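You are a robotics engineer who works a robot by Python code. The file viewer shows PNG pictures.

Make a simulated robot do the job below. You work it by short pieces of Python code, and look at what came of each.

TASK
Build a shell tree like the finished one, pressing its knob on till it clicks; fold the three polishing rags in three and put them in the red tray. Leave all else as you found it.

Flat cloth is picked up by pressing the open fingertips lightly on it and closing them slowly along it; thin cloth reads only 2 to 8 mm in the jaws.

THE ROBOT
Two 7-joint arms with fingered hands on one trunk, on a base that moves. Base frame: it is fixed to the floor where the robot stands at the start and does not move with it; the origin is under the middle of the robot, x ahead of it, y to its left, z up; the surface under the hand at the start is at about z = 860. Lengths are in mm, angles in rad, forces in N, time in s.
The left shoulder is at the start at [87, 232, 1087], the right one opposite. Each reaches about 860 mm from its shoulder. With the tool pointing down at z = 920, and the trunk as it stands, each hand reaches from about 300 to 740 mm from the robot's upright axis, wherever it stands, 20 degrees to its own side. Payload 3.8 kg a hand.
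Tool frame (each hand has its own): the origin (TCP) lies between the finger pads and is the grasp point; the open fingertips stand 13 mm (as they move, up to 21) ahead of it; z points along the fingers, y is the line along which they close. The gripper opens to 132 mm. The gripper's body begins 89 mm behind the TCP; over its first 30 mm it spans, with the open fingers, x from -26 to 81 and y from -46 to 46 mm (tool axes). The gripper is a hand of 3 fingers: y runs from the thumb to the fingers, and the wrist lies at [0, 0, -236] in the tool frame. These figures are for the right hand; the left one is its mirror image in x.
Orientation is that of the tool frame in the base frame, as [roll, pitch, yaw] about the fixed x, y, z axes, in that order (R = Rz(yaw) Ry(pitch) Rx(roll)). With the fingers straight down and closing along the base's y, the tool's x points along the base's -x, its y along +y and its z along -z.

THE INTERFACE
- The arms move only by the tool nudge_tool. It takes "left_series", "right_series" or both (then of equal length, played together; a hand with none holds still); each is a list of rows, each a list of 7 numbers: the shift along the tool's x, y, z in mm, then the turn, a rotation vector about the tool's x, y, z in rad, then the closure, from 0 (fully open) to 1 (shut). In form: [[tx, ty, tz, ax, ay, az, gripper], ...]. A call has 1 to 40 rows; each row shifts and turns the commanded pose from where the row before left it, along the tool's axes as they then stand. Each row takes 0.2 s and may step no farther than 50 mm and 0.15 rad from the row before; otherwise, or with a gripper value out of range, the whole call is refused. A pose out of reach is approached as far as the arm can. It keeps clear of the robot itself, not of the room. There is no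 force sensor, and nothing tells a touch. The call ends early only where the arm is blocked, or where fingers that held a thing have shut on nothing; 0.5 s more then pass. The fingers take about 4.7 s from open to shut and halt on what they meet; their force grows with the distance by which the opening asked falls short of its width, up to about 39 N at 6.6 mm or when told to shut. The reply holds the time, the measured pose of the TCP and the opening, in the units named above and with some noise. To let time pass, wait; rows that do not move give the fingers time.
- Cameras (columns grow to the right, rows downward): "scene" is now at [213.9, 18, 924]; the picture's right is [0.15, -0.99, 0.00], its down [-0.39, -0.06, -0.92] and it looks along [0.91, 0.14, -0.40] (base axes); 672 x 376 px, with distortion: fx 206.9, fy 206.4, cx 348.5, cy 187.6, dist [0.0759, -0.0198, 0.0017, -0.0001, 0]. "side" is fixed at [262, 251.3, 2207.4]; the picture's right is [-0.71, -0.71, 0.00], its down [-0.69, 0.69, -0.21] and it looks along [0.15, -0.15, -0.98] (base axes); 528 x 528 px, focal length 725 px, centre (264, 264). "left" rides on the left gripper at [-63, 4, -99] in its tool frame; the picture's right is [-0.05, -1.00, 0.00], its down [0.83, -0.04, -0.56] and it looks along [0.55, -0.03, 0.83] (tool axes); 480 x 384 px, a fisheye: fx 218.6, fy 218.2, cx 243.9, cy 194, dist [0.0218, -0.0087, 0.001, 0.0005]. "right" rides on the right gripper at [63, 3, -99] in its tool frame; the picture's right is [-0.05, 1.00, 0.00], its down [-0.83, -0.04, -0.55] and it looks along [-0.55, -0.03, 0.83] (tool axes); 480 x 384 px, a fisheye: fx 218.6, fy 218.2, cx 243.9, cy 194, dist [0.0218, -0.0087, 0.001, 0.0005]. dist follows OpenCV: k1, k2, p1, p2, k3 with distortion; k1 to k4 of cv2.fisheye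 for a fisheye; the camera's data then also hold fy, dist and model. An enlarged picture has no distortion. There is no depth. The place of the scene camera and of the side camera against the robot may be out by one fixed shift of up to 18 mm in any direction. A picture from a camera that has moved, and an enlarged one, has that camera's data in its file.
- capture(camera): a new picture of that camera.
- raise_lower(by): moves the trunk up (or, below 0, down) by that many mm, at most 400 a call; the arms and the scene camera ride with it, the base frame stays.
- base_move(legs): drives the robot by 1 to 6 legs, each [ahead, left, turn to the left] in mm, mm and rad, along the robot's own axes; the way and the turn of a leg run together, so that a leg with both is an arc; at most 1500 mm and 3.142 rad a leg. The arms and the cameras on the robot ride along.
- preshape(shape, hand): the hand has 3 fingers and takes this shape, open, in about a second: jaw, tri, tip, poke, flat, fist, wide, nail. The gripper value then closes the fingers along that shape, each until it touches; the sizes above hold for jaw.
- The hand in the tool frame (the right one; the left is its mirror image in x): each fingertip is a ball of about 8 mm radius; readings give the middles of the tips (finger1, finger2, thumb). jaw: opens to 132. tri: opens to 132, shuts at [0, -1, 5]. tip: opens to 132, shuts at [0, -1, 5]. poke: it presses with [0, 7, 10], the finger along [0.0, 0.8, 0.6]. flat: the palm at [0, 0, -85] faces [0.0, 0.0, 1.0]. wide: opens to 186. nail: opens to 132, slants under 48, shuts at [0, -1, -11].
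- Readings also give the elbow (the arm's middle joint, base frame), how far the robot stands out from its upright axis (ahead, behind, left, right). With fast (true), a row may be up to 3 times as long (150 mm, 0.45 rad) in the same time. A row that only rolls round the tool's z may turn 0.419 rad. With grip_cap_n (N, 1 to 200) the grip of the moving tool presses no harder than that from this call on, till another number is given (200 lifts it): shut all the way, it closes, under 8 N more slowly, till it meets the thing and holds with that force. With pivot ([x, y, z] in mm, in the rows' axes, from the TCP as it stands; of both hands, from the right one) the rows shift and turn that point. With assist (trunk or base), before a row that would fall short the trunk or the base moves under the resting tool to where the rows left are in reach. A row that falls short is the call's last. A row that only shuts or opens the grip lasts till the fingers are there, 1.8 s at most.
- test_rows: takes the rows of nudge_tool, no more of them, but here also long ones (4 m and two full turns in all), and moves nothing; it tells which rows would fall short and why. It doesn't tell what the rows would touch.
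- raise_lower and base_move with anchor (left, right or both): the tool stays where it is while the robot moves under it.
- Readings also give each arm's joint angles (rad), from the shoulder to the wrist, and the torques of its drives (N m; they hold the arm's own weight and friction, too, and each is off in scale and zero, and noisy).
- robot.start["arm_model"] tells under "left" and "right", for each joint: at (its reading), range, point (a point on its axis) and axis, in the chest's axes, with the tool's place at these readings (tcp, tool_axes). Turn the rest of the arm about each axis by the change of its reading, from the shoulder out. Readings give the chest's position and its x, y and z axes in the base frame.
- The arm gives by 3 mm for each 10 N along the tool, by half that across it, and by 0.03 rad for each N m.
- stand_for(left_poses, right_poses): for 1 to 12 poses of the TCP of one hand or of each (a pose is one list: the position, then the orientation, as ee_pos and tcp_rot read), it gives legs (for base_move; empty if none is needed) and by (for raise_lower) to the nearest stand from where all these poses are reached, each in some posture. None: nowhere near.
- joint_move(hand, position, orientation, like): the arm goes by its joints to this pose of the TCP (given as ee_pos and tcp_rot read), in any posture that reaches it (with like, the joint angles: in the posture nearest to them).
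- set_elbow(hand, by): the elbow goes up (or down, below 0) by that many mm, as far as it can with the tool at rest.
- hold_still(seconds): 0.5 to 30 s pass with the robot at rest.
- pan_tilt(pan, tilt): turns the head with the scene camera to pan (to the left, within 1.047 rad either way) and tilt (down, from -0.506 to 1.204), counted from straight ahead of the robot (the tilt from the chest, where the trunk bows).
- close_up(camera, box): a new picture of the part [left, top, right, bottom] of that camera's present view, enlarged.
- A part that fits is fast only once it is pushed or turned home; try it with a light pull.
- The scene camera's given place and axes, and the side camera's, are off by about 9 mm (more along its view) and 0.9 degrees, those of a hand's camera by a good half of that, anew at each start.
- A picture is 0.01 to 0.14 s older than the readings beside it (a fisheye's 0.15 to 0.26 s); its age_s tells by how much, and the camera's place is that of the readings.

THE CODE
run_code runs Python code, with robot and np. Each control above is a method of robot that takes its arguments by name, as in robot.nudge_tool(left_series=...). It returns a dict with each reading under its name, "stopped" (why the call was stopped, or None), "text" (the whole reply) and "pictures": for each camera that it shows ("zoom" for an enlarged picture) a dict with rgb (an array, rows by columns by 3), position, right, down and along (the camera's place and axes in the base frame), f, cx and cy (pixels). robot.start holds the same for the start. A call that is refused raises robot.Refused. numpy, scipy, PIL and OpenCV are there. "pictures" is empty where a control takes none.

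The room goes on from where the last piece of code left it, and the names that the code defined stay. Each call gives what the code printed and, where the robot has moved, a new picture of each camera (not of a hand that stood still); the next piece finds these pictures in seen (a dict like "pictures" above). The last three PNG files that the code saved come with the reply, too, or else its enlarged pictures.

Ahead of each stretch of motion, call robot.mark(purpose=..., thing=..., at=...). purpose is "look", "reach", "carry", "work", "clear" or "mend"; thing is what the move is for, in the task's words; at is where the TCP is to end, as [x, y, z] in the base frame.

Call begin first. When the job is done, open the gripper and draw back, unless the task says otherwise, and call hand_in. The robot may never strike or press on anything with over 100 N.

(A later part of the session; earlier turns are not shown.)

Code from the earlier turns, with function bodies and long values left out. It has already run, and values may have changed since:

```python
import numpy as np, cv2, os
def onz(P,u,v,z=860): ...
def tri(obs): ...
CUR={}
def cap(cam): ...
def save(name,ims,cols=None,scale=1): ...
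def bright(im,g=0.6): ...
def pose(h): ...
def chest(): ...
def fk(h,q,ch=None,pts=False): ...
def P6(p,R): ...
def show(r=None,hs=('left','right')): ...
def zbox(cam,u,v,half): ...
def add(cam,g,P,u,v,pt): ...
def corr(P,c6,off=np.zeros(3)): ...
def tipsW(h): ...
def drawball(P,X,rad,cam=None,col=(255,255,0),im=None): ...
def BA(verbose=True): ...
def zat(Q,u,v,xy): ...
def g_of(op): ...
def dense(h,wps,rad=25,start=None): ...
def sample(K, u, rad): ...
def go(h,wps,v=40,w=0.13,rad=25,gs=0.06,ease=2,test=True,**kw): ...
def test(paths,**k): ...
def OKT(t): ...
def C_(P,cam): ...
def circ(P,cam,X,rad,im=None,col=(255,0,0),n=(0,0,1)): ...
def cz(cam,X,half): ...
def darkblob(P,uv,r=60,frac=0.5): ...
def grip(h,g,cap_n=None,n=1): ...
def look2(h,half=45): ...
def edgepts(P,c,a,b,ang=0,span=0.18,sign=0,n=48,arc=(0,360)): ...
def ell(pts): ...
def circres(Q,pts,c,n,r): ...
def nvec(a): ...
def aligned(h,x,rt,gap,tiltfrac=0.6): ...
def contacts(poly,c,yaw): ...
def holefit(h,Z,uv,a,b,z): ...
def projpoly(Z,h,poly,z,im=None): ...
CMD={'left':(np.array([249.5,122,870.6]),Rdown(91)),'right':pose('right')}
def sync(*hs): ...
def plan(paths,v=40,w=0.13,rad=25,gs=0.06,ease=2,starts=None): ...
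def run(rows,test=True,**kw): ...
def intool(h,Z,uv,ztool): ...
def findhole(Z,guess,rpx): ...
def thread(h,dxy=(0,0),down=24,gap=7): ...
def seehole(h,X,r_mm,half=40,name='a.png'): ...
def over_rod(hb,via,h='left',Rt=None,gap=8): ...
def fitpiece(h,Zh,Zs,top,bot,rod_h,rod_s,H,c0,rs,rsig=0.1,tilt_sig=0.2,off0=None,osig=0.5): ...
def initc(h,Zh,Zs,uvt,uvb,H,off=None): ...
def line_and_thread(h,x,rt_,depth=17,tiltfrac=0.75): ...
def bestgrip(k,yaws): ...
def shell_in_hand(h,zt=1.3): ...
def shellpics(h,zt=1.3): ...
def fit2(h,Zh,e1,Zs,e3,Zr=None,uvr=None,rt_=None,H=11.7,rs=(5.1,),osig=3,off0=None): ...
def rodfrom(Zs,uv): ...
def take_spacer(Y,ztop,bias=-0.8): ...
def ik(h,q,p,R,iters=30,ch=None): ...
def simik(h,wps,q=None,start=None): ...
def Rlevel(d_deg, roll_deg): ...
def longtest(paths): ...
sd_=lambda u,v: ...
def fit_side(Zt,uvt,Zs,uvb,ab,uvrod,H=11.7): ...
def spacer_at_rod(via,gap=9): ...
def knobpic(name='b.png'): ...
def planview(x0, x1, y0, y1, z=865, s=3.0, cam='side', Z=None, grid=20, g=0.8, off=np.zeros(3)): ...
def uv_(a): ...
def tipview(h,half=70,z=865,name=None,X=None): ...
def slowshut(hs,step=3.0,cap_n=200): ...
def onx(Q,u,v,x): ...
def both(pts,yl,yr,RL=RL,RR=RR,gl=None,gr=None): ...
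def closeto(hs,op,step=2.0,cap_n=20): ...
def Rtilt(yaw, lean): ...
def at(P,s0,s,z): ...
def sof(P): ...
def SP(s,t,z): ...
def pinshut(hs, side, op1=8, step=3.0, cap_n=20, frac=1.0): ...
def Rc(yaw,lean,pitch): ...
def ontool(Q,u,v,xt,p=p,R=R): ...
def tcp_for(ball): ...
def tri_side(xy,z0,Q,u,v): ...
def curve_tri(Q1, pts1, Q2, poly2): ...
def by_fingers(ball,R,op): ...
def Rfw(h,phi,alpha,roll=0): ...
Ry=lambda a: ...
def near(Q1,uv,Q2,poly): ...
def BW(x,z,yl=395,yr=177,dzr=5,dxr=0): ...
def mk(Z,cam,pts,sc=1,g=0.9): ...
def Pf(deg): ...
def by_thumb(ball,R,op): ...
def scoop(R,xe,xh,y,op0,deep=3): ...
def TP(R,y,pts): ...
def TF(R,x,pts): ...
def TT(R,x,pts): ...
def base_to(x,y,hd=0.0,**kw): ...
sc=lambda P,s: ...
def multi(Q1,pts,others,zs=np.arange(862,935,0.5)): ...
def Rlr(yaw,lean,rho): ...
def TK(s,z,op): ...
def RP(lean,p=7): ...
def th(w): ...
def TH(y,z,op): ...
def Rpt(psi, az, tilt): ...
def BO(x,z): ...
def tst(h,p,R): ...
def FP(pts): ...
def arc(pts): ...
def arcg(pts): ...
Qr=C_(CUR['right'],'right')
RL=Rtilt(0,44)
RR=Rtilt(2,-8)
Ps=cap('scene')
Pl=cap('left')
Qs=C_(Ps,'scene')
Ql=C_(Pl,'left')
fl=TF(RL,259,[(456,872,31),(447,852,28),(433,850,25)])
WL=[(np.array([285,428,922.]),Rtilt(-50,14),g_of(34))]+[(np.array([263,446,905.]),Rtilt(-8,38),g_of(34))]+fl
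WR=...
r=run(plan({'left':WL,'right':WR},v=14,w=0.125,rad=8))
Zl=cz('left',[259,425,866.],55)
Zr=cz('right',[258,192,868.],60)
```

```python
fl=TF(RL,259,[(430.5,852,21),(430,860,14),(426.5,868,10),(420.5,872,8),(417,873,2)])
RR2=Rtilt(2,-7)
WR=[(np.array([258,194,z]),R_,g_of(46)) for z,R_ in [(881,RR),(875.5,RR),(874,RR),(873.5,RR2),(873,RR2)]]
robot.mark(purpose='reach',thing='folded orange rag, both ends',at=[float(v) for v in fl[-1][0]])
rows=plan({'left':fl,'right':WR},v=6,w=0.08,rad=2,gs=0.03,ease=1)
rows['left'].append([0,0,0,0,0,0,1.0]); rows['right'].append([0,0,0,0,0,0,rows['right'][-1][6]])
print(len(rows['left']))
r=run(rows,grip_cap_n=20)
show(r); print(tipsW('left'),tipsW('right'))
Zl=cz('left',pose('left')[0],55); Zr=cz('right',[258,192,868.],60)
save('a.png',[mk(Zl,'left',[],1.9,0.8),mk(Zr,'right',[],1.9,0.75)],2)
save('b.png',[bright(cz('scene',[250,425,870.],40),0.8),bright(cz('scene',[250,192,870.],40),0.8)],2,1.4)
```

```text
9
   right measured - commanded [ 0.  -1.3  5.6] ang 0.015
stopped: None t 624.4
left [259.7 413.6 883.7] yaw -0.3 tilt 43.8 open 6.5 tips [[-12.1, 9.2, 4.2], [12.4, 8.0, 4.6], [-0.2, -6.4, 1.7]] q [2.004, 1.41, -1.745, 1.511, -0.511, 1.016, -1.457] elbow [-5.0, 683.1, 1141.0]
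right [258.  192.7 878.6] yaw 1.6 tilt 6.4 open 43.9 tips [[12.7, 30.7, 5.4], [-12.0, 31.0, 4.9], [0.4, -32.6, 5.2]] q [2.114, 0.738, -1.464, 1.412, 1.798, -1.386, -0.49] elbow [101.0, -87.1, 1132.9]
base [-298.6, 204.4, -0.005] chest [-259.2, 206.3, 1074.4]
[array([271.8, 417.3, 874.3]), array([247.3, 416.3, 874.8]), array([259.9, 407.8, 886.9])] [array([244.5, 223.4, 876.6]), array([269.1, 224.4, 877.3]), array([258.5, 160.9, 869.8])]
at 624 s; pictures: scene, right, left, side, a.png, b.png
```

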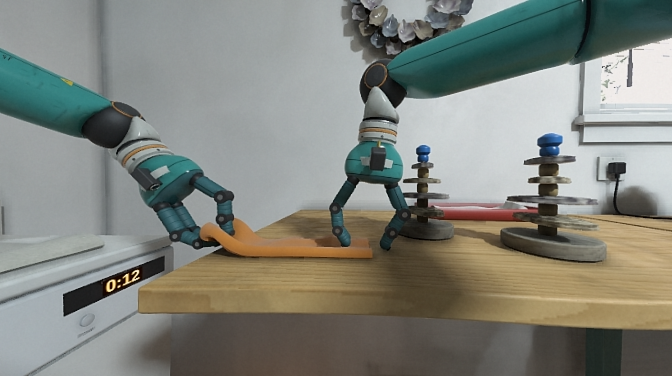

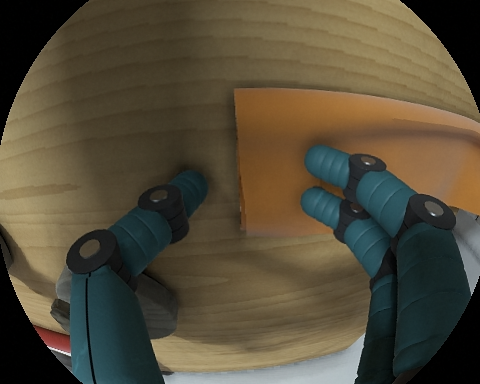

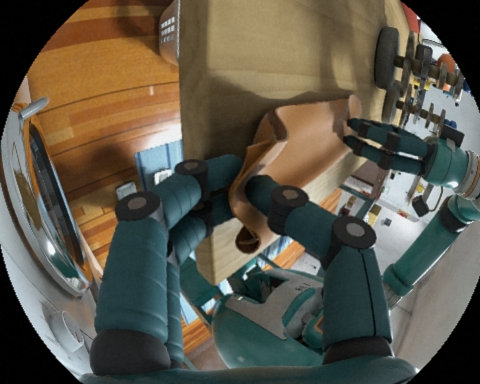

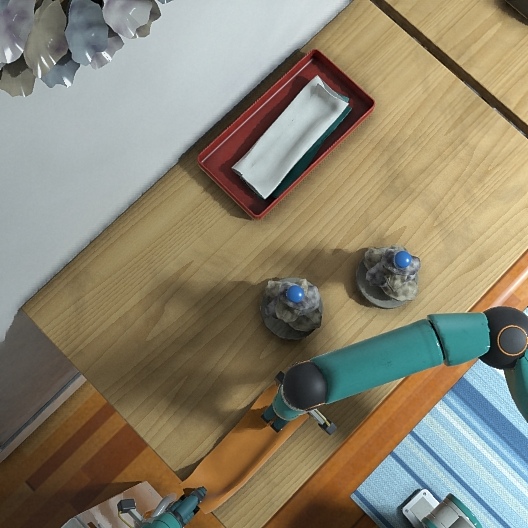

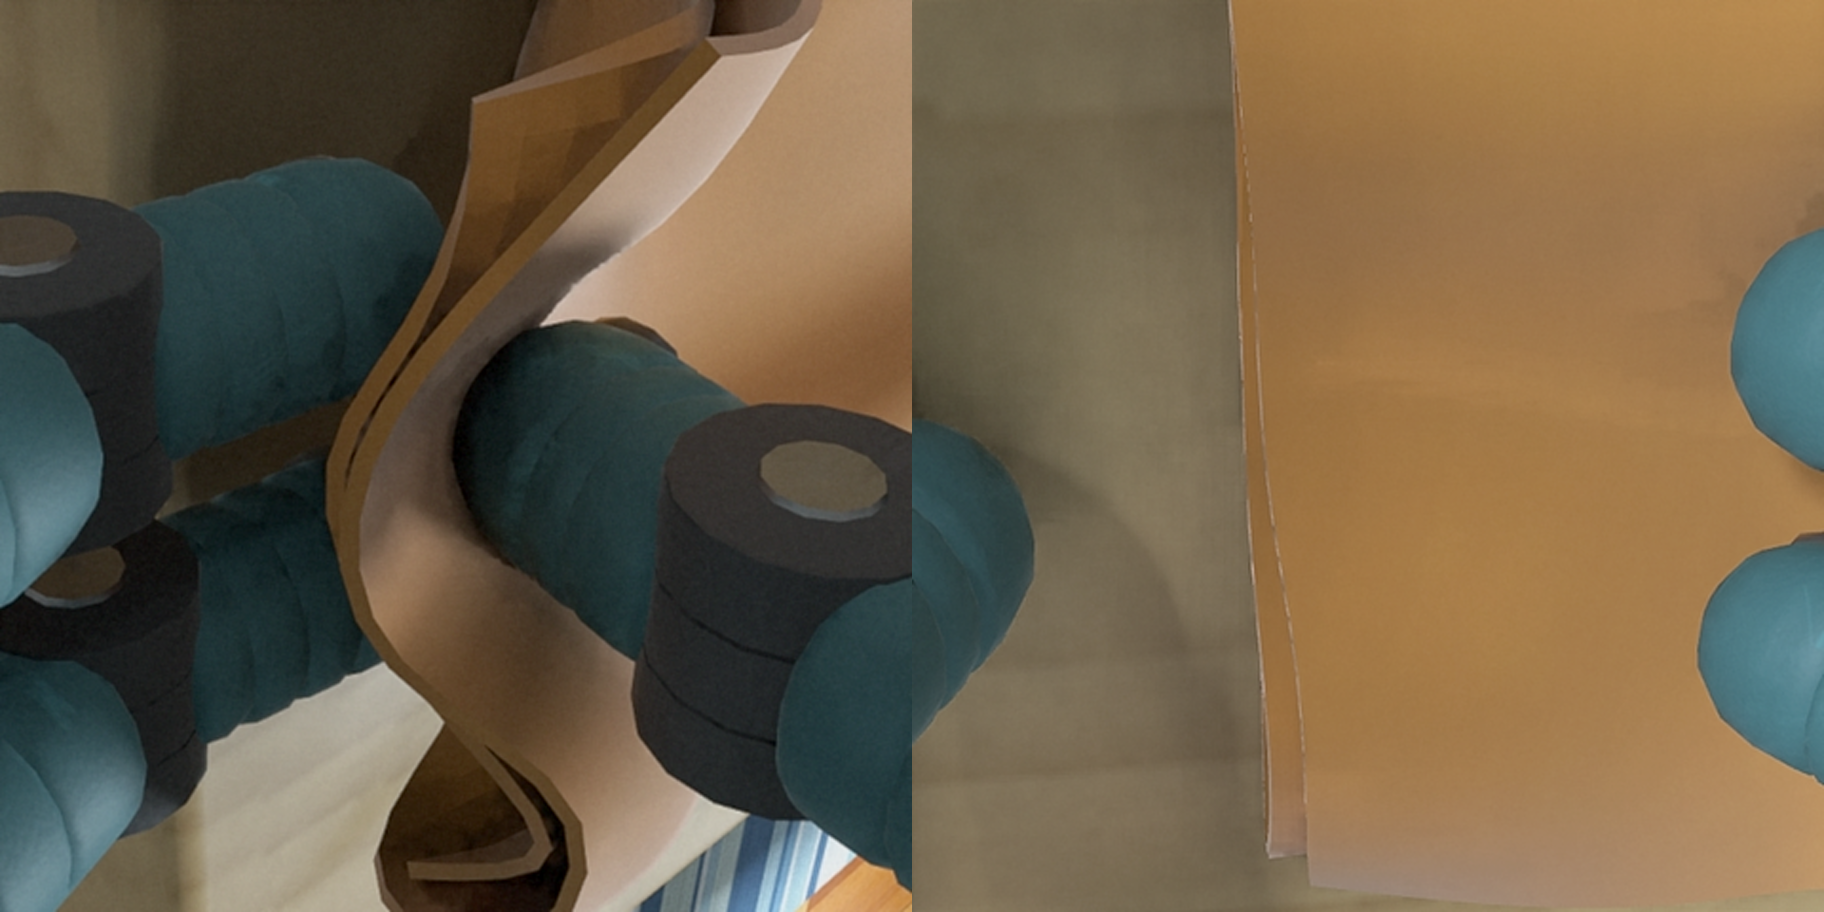

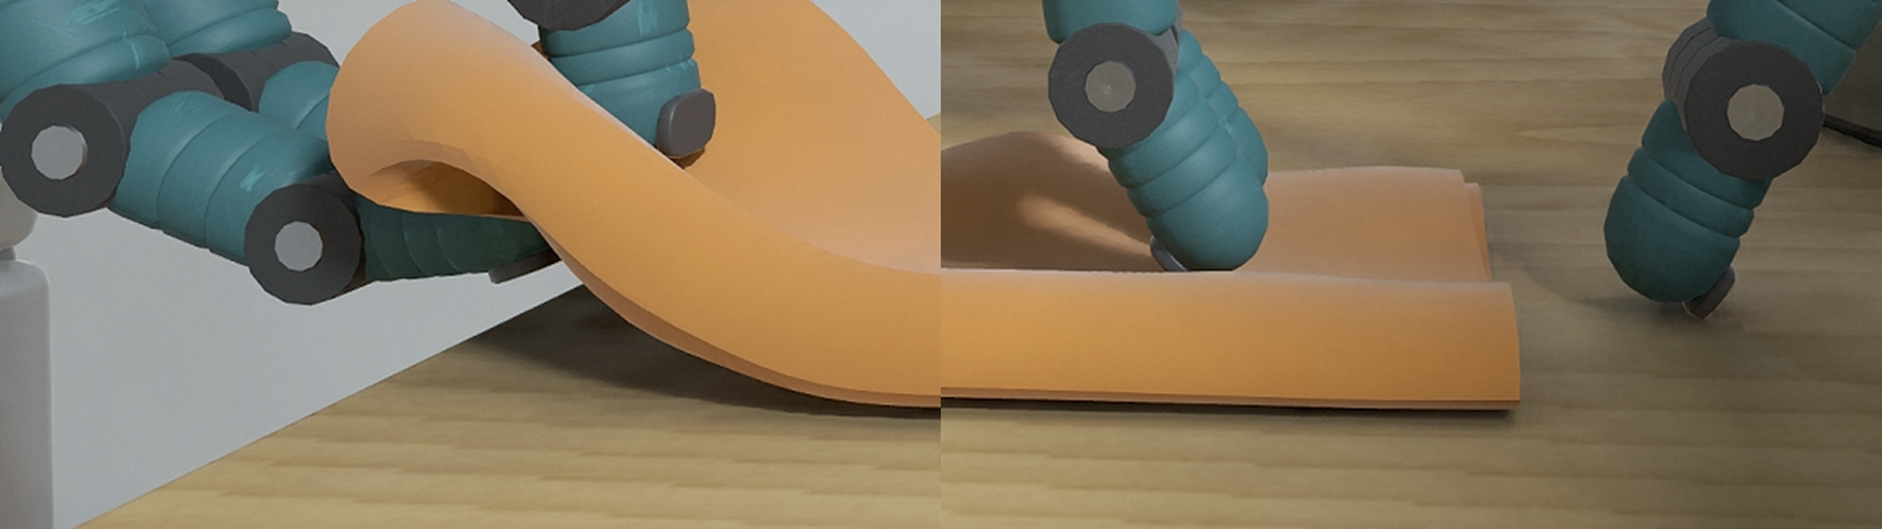

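```python
robot.mark(purpose='reach',thing='folded orange rag, right end',at=[258,207,876])
r=pinshut(['right'],{'right':1},op1=14,frac=0.85)
show(r); print(tipsW('right'))
Zr=cz('right',pose('right')[0],55)
save('a.png',[mk(Zr,'right',[],1.8,0.75),cv2.resize(bright(cz('scene',[250,205,875.],40),0.8),None,fx=1.4,fy=1.4)],2)
```

```text
right measured - commanded [-0.3 -0.4  1.5] ang 0.006
stopped: None t 628.4
left [259.6 413.8 883.8] yaw -0.3 tilt 43.8 open 5.8 tips [[-12.1, 9.2, 4.2], [12.4, 8.0, 4.6], [-0.2, -6.4, 1.7]] q [2.005, 1.412, -1.745, 1.513, -0.513, 1.018, -1.457] elbow [-4.9, 684.1, 1141.1]
right [257.2 207.2 874.5] yaw 1.8 tilt 7.2 open 1.4 tips [[11.6, 4.2, 1.6], [-12.8, 3.2, 2.4], [-0.4, -0.7, 0.5]] q [2.108, 0.707, -1.456, 1.391, 1.794, -1.375, -0.483] elbow [104.0, -77.8, 1129.1]
base [-298.6, 204.4, -0.005] chest [-258.7, 206.4, 1074.4]
[array([245.5, 211.2, 873.4]), array([269.9, 211.1, 872.6]), array([257.6, 206.6, 873.9])]
at 628 s; pictures: scene, right, side, a.png
```

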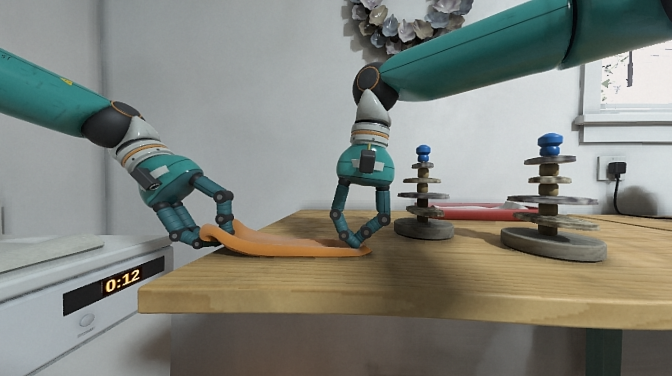

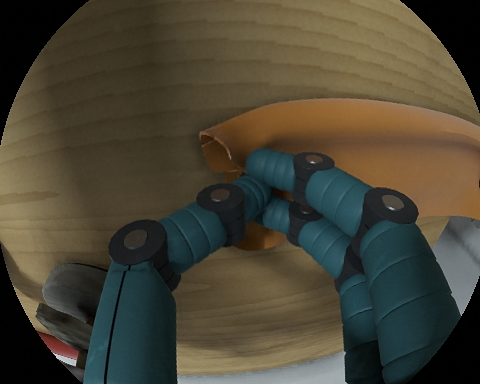

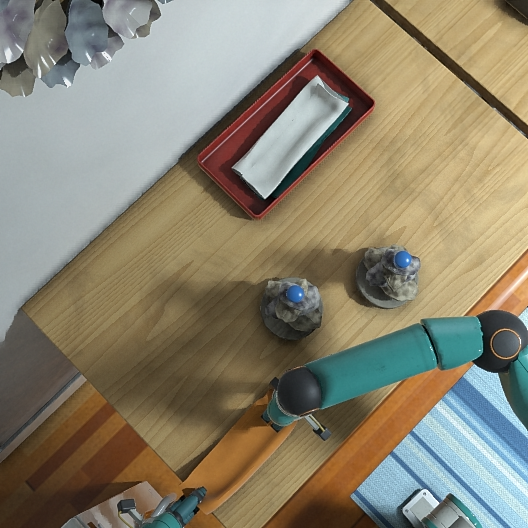

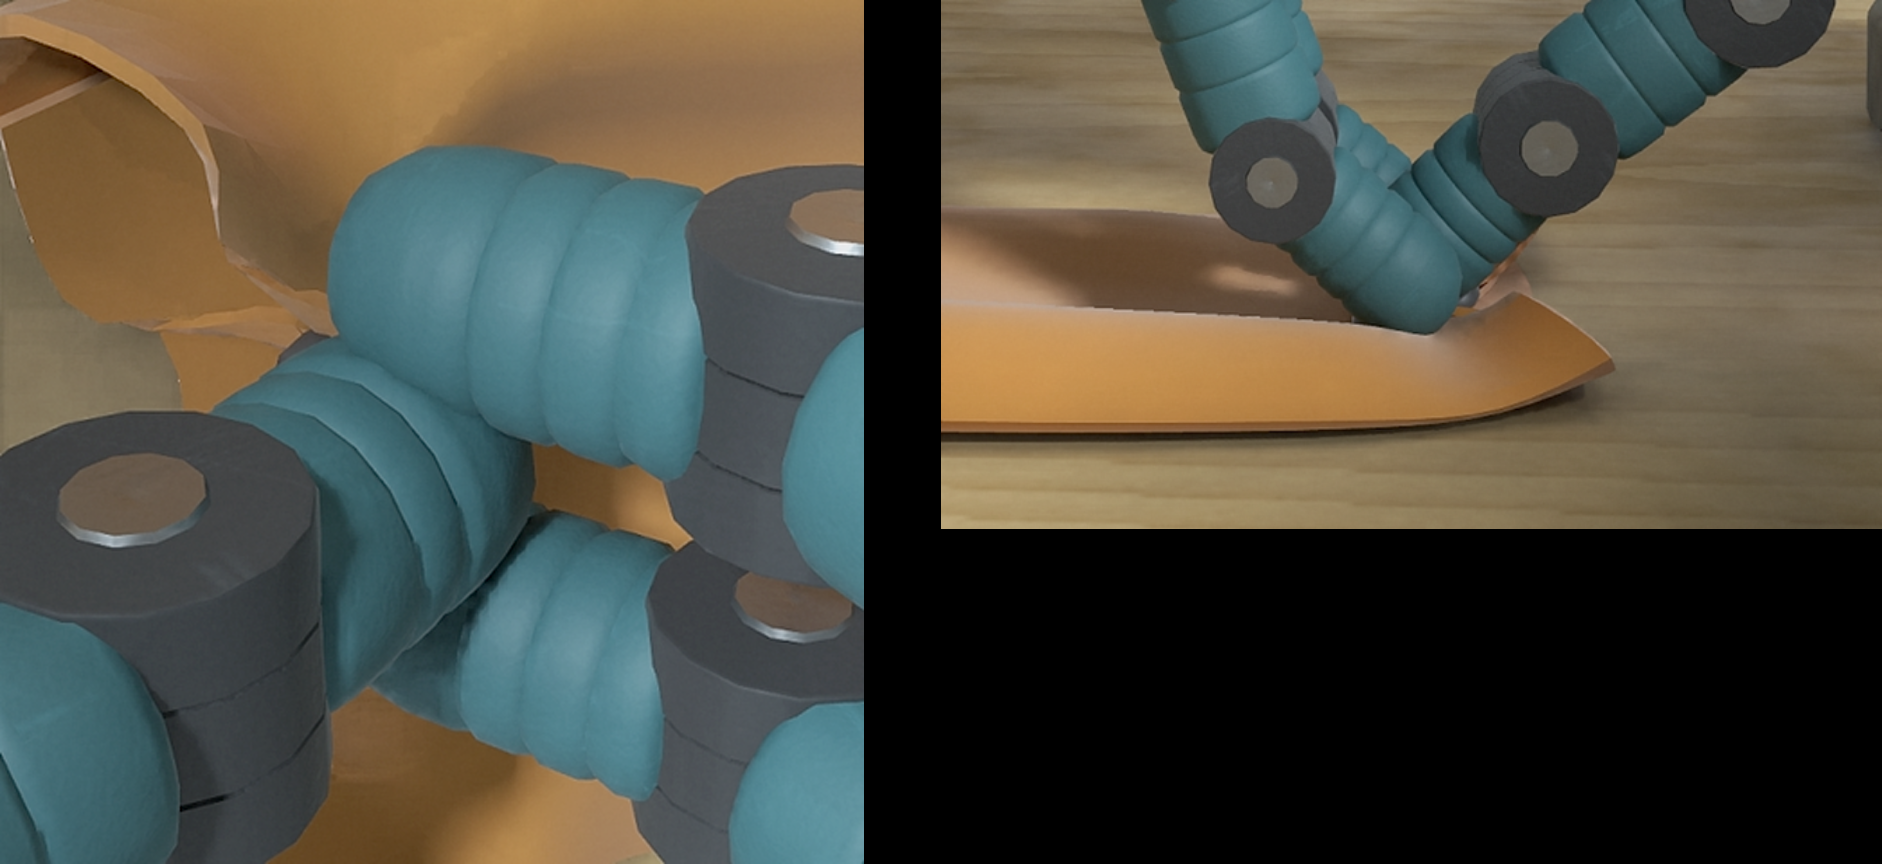

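```python
W=[(np.array([258,202,878.]),RR2,g_of(16)),(np.array([258,196,886.]),RR2,g_of(32)),(np.array([258,193,896.]),RR2,g_of(44))]
robot.mark(purpose='mend',thing='folded orange rag, right end',at=[258,193,896])
r=go('right',W,v=6,w=0.08,rad=3,gs=0.055,ease=1)
show(r); print(tipsW('right'))
Zr=cz('right',[258,195,868],75)
Zs=cz('scene',[250,200,875.],40)
save('a.png',[mk(Zr,'right',[],1.8,0.75),cv2.resize(bright(Zs,0.8),None,fx=1.4,fy=1.4)],2)
```

```text
stopped: None t 630.6
left [259.9 413.9 883.7] yaw -0.3 tilt 43.8 open 5.8 tips [[-12.1, 9.2, 4.2], [12.4, 8.0, 4.6], [-0.2, -6.4, 1.7]] q [2.005, 1.412, -1.745, 1.513, -0.513, 1.018, -1.457] elbow [-4.9, 684.1, 1141.1]
right [258.2 191.7 896. ] yaw 1.7 tilt 7.0 open 42.2 tips [[11.8, 29.2, 6.4], [-12.1, 28.8, 6.4], [-0.1, -31.8, 4.8]] q [2.126, 0.752, -1.433, 1.41, 1.813, -1.417, -0.497] elbow [100.1, -90.1, 1138.0]
base [-298.6, 204.4, -0.005] chest [-258.6, 206.0, 1074.1]
[array([245.5, 221.1, 893.2]), array([269.4, 221.4, 893.2]), array([259.2, 160.7, 887.4])]
at 631 s; pictures: scene, right, side, a.png
```

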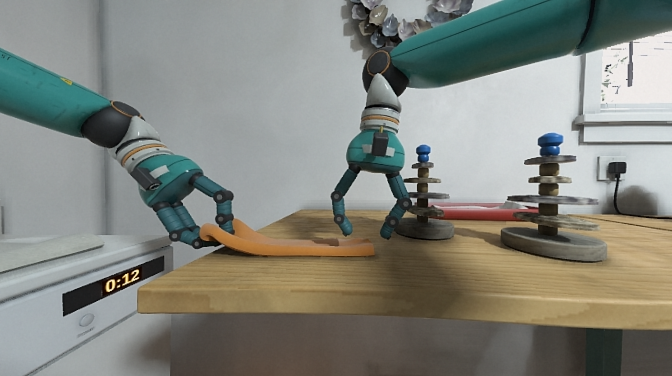

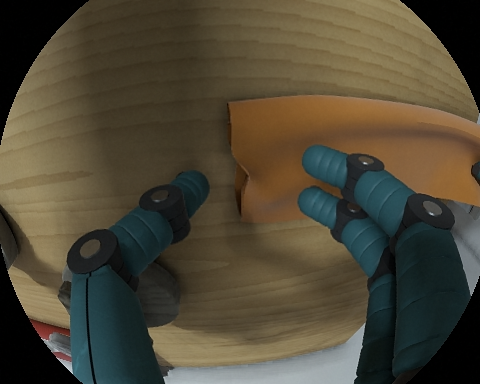

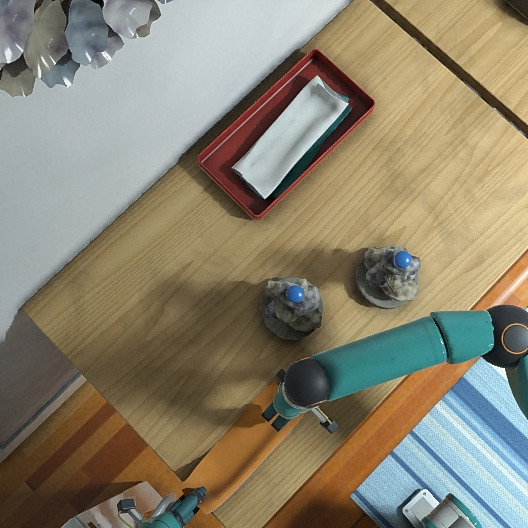

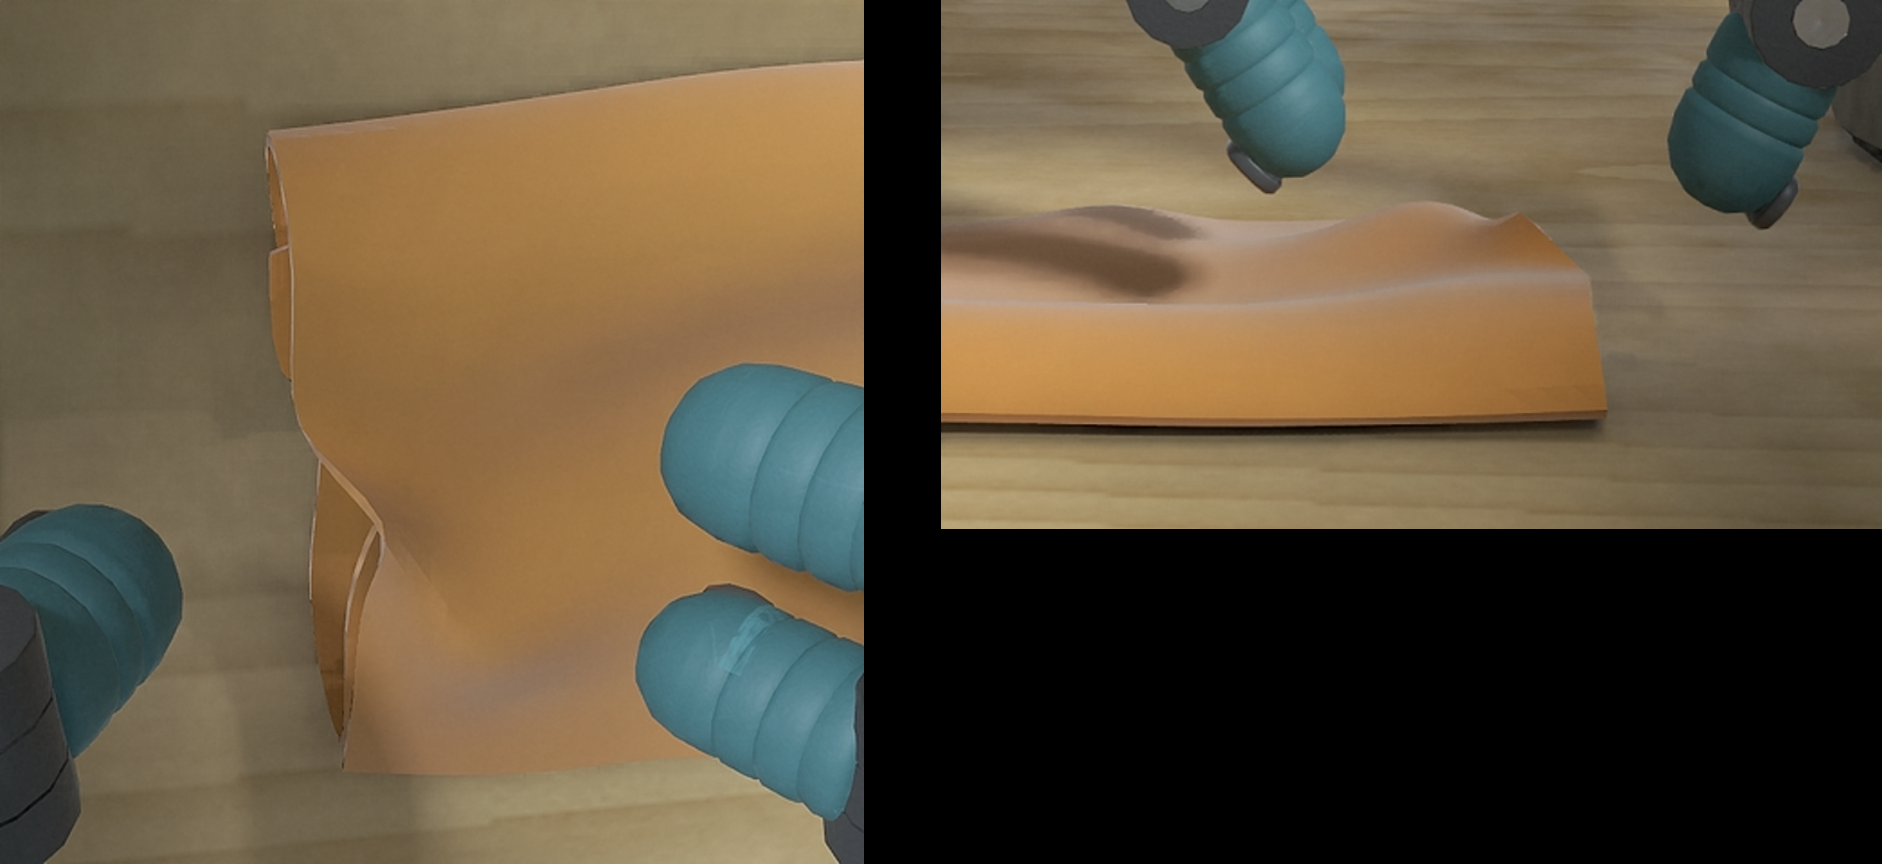

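```python
Qr=C_(Zr,'right'); Qs=C_(Zs,'scene')
print('peak',tri([(Qr,381/1.8,527/1.8),(Qs,(1521-941)/1.4,213/1.4)]))
print('near crease end low',tri([(Qr,268/1.8,133/1.8),(Qs,(1606-941)/1.4,410/1.4)]))
for uv,z in [((312,560),863),((345,770),866),((300,425),874),((348,640),872)]:
    print(uv,onz(Qr,uv[0]/1.8,uv[1]/1.8,z))
save('c.png',[planview(180,340,140,460,z=868,s=3.0)],1)
Z2=cz('right',[265,186,872],32)
save('a.png',[mk(Z2,'right',[],1.8,0.75)],1)
save('b.png',[bright(cz('left',[258,300,868],90),0.8)],1,1.8)
```

```text
peak (array([258.9, 187.2, 880.1]), [1.9, 1.9])
near crease end low (array([223.4, 178.6, 865.9]), [1.8, 1.8])
(312, 560) [272.4 182.8 863. ]
(345, 770) [303.7 185.8 866. ]
(300, 425) [250.1 181.6 874. ]
(348, 640) [278.5 186.1 872. ]
at 631 s; pictures: c.png, a.png, b.png
```

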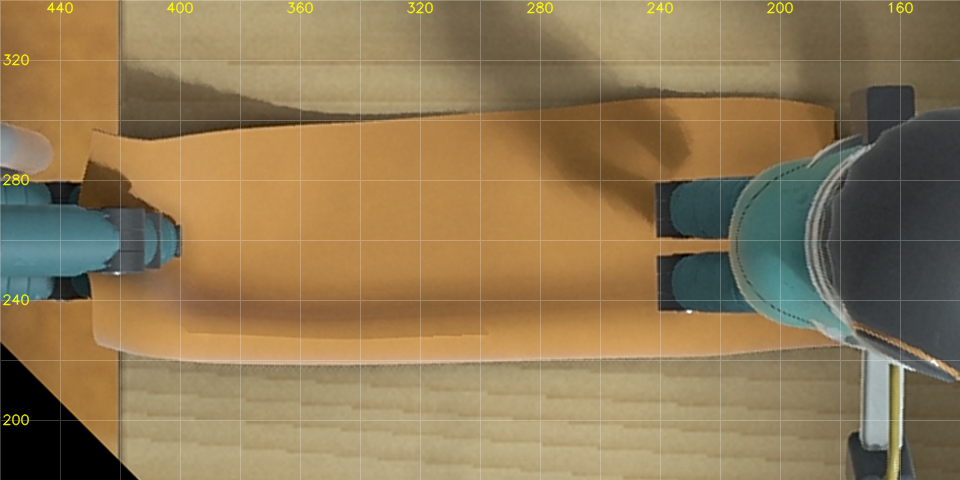

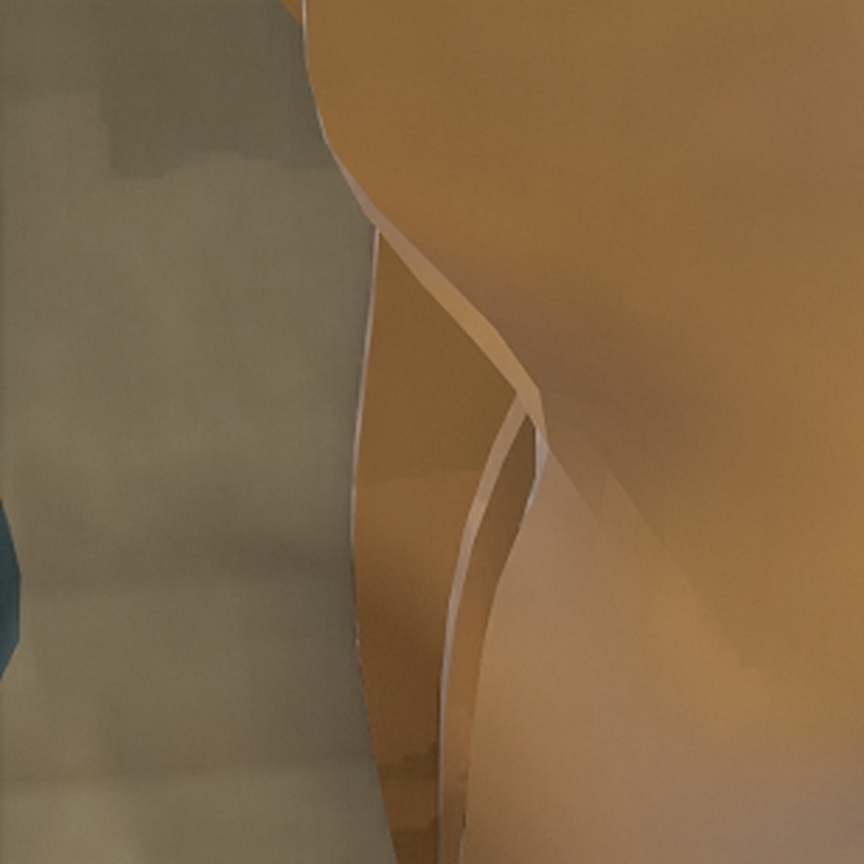

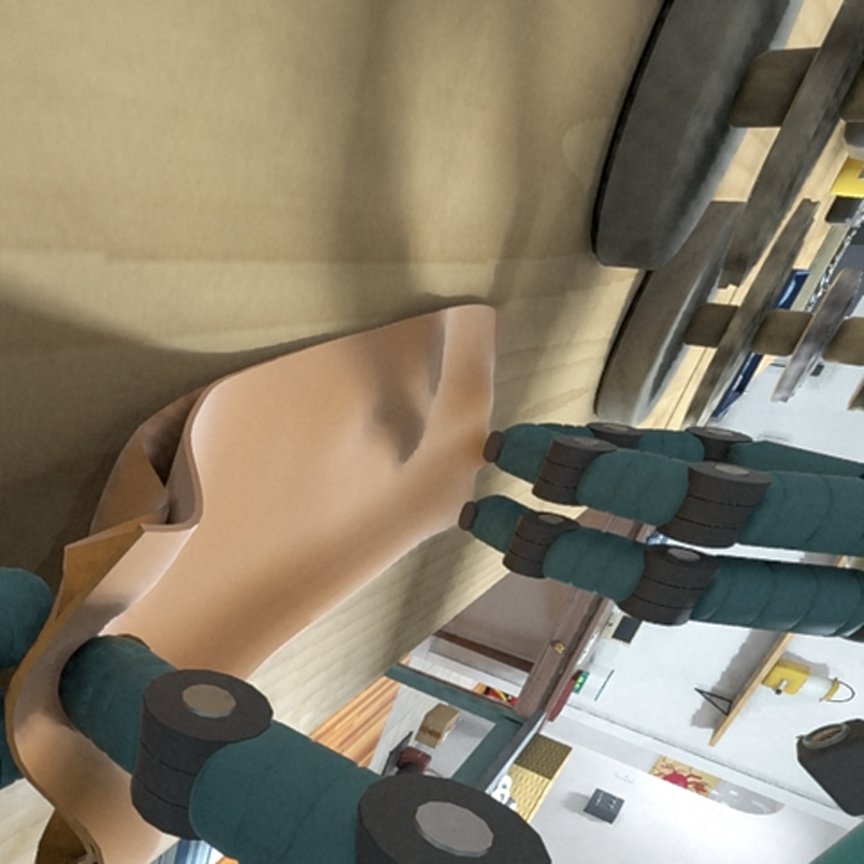

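```python
RR3=Rtilt(2,-6)
W=[(np.array([262,200,886.]),RR3,g_of(42)),(np.array([262,202,878.]),RR3,g_of(42)),(np.array([262,202,873.5]),RR3,g_of(42))]
robot.mark(purpose='mend',thing='folded orange rag, right end',at=[262,211,875])
r=go('right',W,v=6,w=0.08,rad=3,gs=0.055,ease=1)
print(tipsW('right'))
# close till the thumb is under the edge, then look
R=CMD['right'][1]; d=R[:,1].copy(); d[2]=0; d/=np.linalg.norm(d); dt=R.T@d
rows=[[float(v) for v in dt*0.85*1.5]+[0,0,0,g_of(o)] for o in (39,36,33,30,27,24)]
r=run({'right':rows},test=False,grip_cap_n=20)
show(r,('right',)); print(tipsW('right'))
Zr=cz('right',[262,198,872],48)
Zs=cz('scene',[255,205,875.],40)
save('a.png',[mk(Zr,'right',[],1.8,0.75),cv2.resize(bright(Zs,0.8),None,fx=1.4,fy=1.4)],2)
```

```text
right measured - commanded [ 0.4 -1.8  4.1] ang 0.010
[array([249.7, 229.5, 874. ]), array([273.6, 229.8, 874.1]), array([264.1, 170.7, 870.9])]
   right measured - commanded [ 0.4 -0.7  2.5] ang 0.006
stopped: None t 633.9
right [262.1 208.9 876. ] yaw 1.7 tilt 6.1 open 23.1 tips [[11.4, 21.6, 5.9], [-12.5, 21.1, 6.1], [0.2, -18.2, 3.0]] q [2.124, 0.684, -1.47, 1.353, 1.801, -1.389, -0.496] elbow [105.0, -70.1, 1131.0]
base [-298.6, 204.5, -0.005] chest [-258.9, 206.2, 1073.7]
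[array([250.1, 230.7, 872.4]), array([274. , 230.9, 872.2]), array([262.4, 191.1, 871.1])]
at 634 s; pictures: scene, right, side, a.png
```

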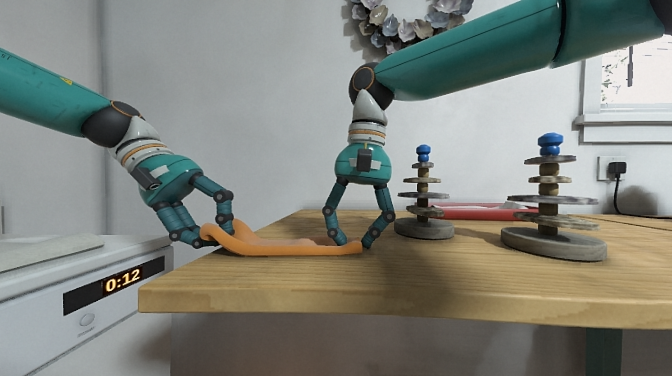

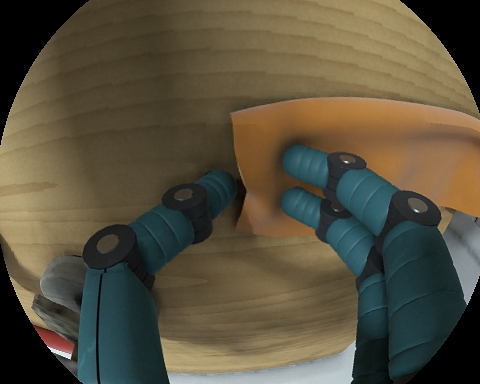

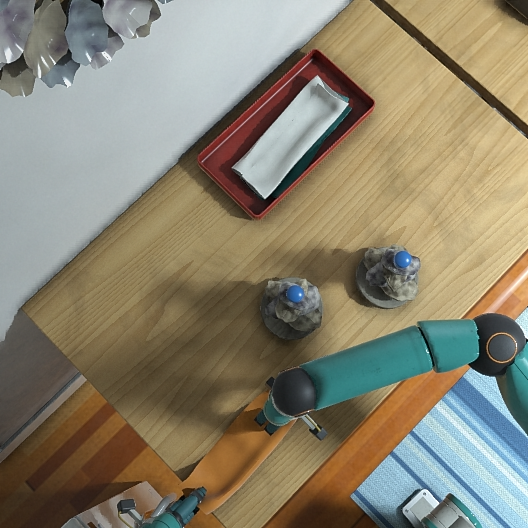

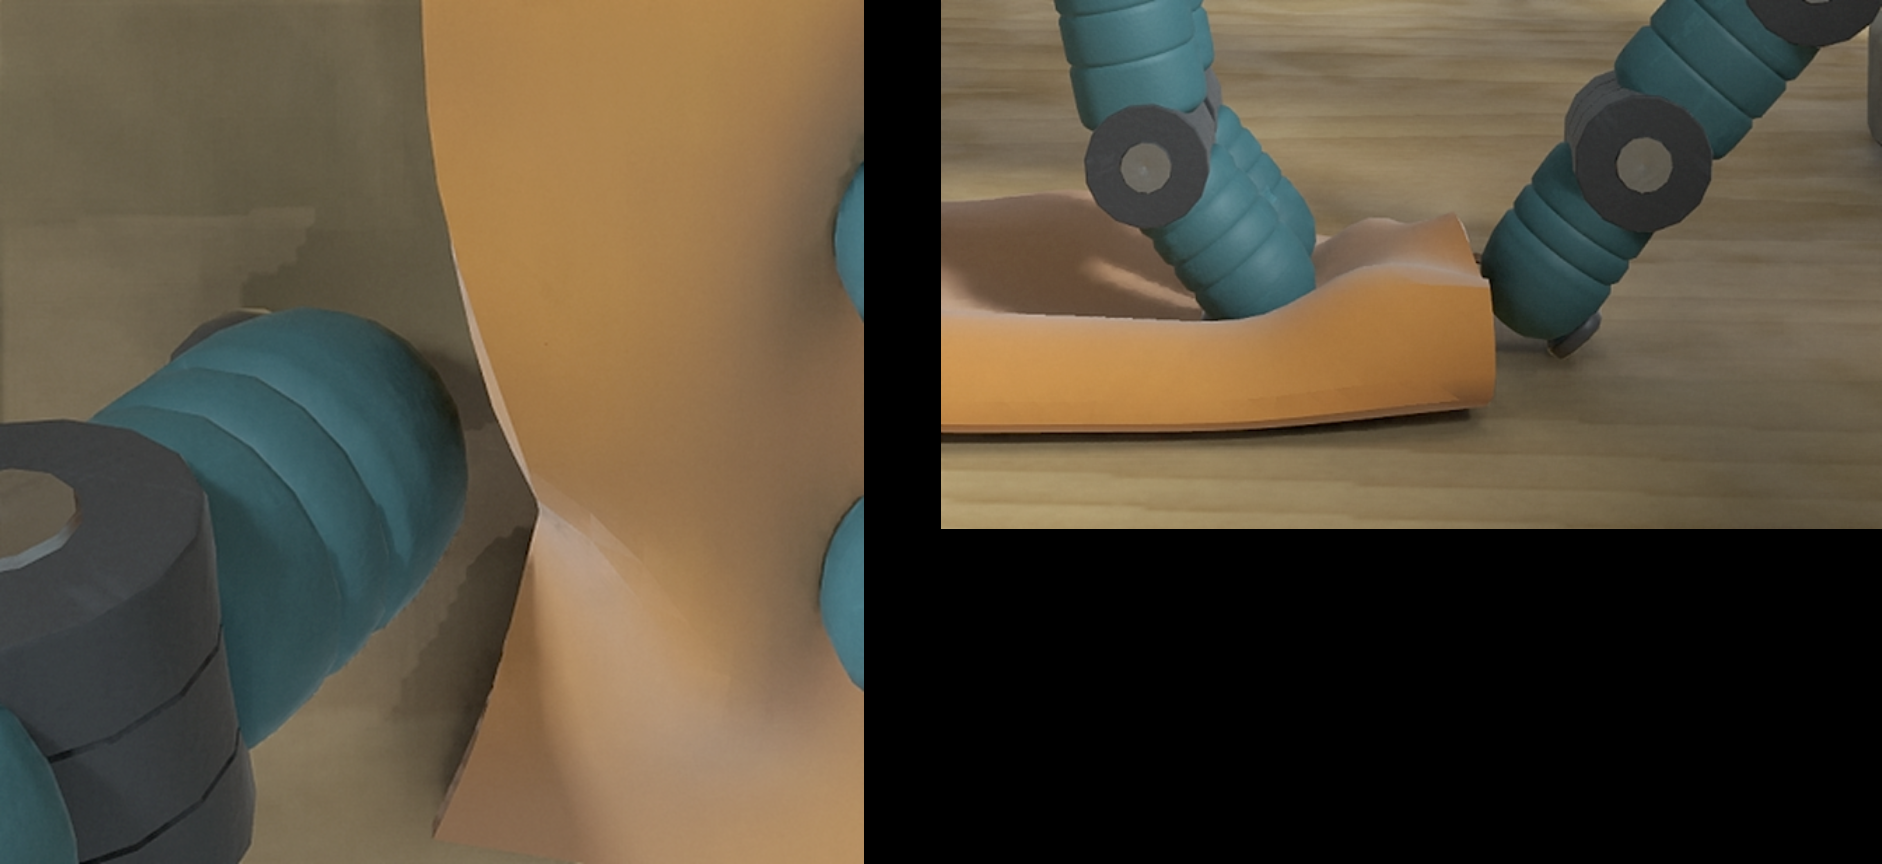

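```python
r=pinshut(['right'],{'right':1},op1=12,frac=0.9,step=3.0)
show(r); print(tipsW('right'))
Zr=cz('right',pose('right')[0],55)
save('a.png',[mk(Zr,'right',[],1.8,0.75),cv2.resize(bright(cz('scene',[255,215,875.],40),0.8),None,fx=1.4,fy=1.4)],2)
```

```text
right measured - commanded [ 0.2 -1.2  1.1] ang 0.005
stopped: None t 636.5
left [259.5 414.  884. ] yaw -0.3 tilt 43.8 open 5.8 tips [[-12.1, 9.2, 4.2], [12.4, 8.0, 4.6], [-0.2, -6.4, 1.7]] q [2.007, 1.412, -1.745, 1.515, -0.513, 1.018, -1.456] elbow [-4.9, 684.1, 1141.1]
right [261.7 213.8 874.6] yaw 1.8 tilt 6.0 open 10.5 tips [[12.2, 7.8, 3.1], [-12.0, 8.8, 2.3], [-0.1, -6.6, 0.6]] q [2.124, 0.668, -1.47, 1.342, 1.799, -1.391, -0.492] elbow [105.0, -65.0, 1130.1]
base [-298.6, 204.4, -0.005] chest [-258.8, 205.9, 1073.6]
[array([249.3, 221.5, 872.3]), array([273.4, 223.2, 873.3]), array([262. , 207.3, 873.3])]
at 637 s; pictures: scene, right, side, a.png
```

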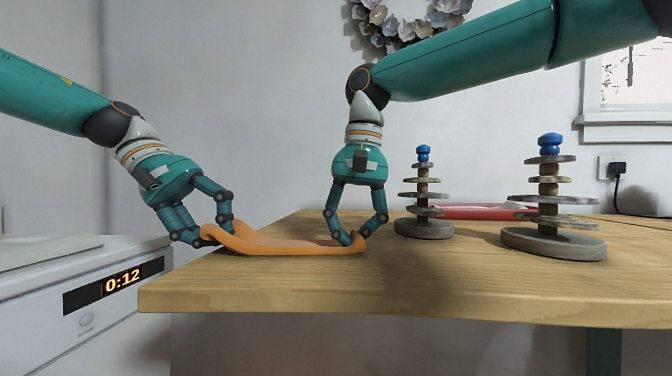

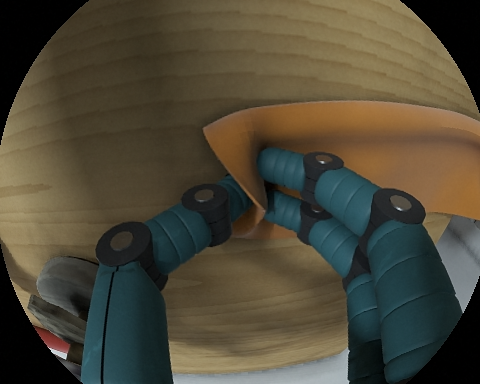

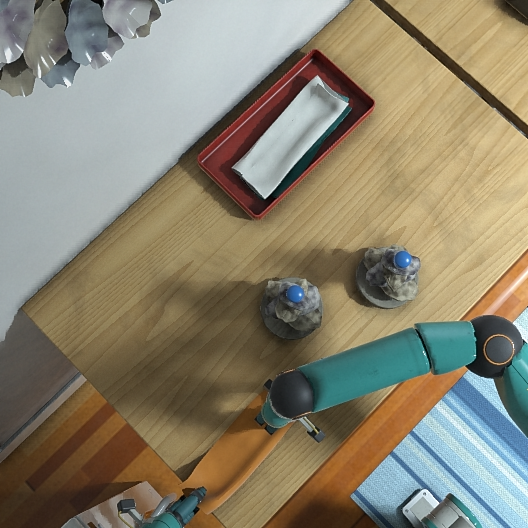

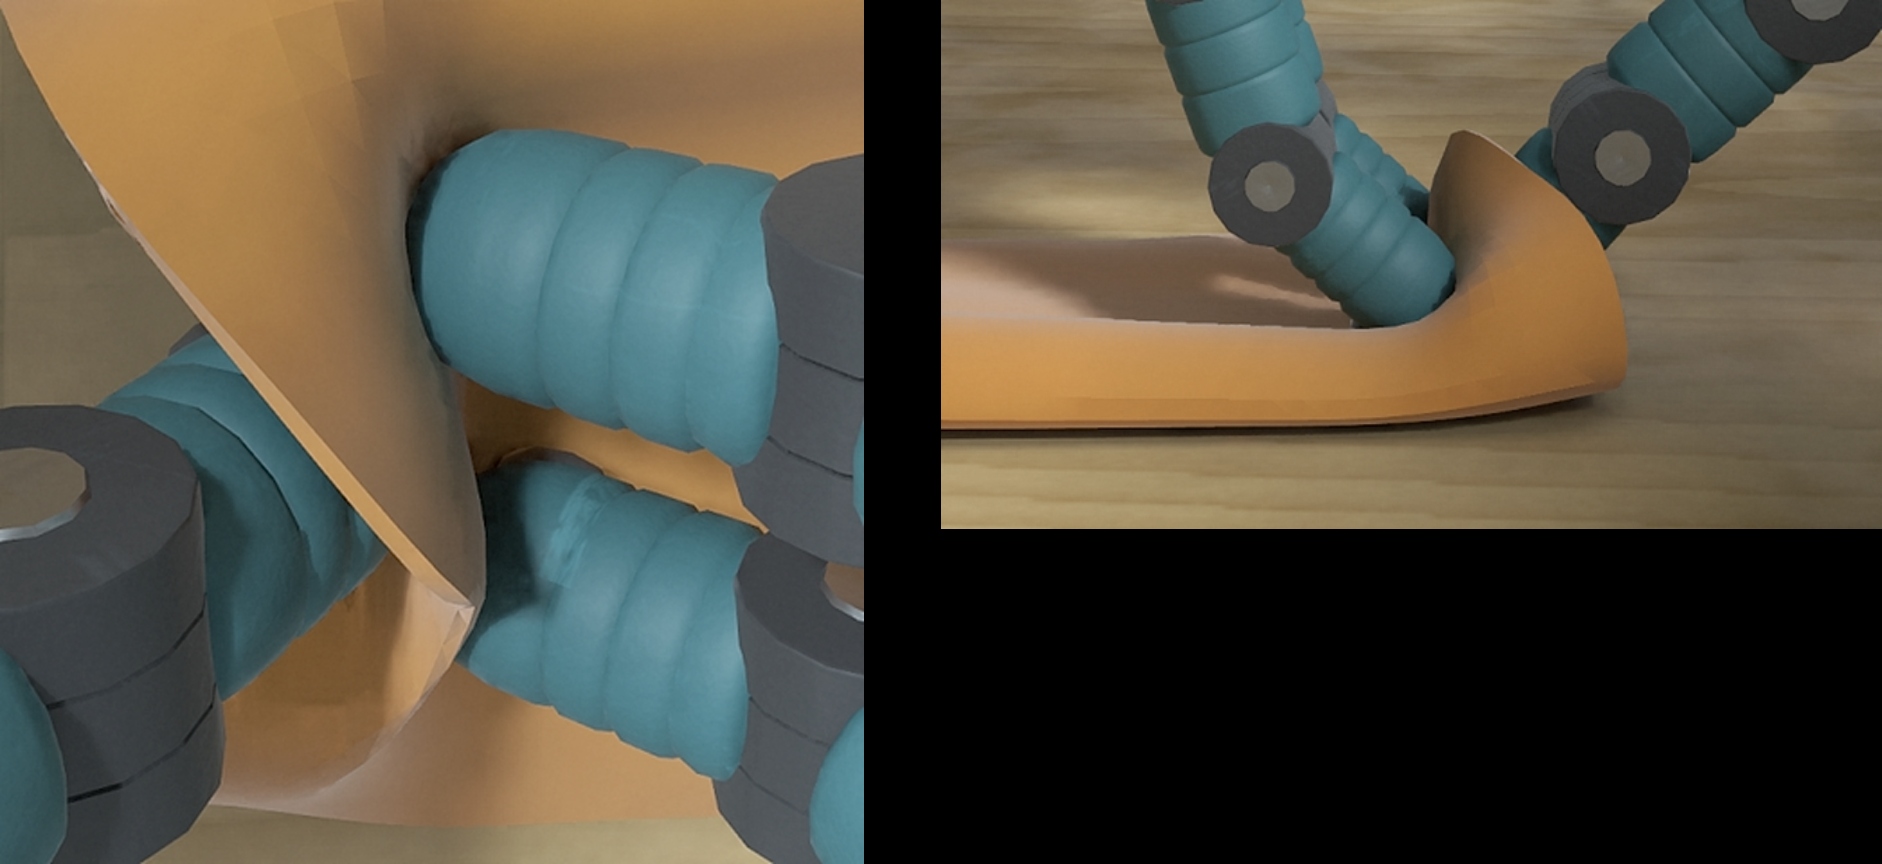

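```python
WL=[(np.array([259,413,900.]),Rtilt(0,42),1.0),(np.array([258,412,945.]),Rtilt(0,37),1.0)]
WR=[(np.array([261,214,895.]),Rtilt(1.5,-9),1.0),(np.array([260,212,942.]),Rtilt(1,-16),1.0)]
robot.mark(purpose='carry',thing='folded orange rag to the red tray',at=[616,-262,912])
r=run(plan({'left':WL,'right':WR},v=12,w=0.08,rad=10))
show(r)
Zr=cz('right',pose('right')[0]+np.array([0,0,-8]),70)
save('a.png',[mk(Zr,'right',[],1.6,0.75),cv2.resize(bright(cz('scene',[255,312,930.],75),0.8),None,fx=1.45,fy=1.45)],2)
save('b.png',[bright(cz('left',[260,212,935],45),0.8),cv2.resize(bright(cz('scene',[255,212,935.],35),0.8),None,fx=1.3,fy=1.3)],2)
save('c.png',[planview(520,730,-350,10,z=893,s=3.0)],1)
```

```text
stopped: None t 639.1
left [258.1 412.1 945.4] yaw 0.0 tilt 37.2 open 5.4 tips [[-12.1, 9.2, 4.2], [12.4, 8.0, 4.6], [-0.2, -6.4, 1.7]] q [2.215, 1.429, -1.789, 1.548, -0.632, 1.119, -1.248] elbow [-11.0, 676.9, 1177.0]
right [260.2 211.2 941.6] yaw 0.9 tilt 15.9 open 9.9 tips [[12.2, 7.8, 3.1], [-12.0, 8.8, 2.3], [-0.1, -6.6, 0.6]] q [2.15, 0.796, -1.363, 1.403, 1.906, -1.374, -0.518] elbow [95.1, -101.9, 1149.1]
base [-298.6, 204.4, -0.005] chest [-258.2, 206.4, 1073.0]
at 639 s; pictures: scene, right, left, side, a.png, b.png, c.png
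```

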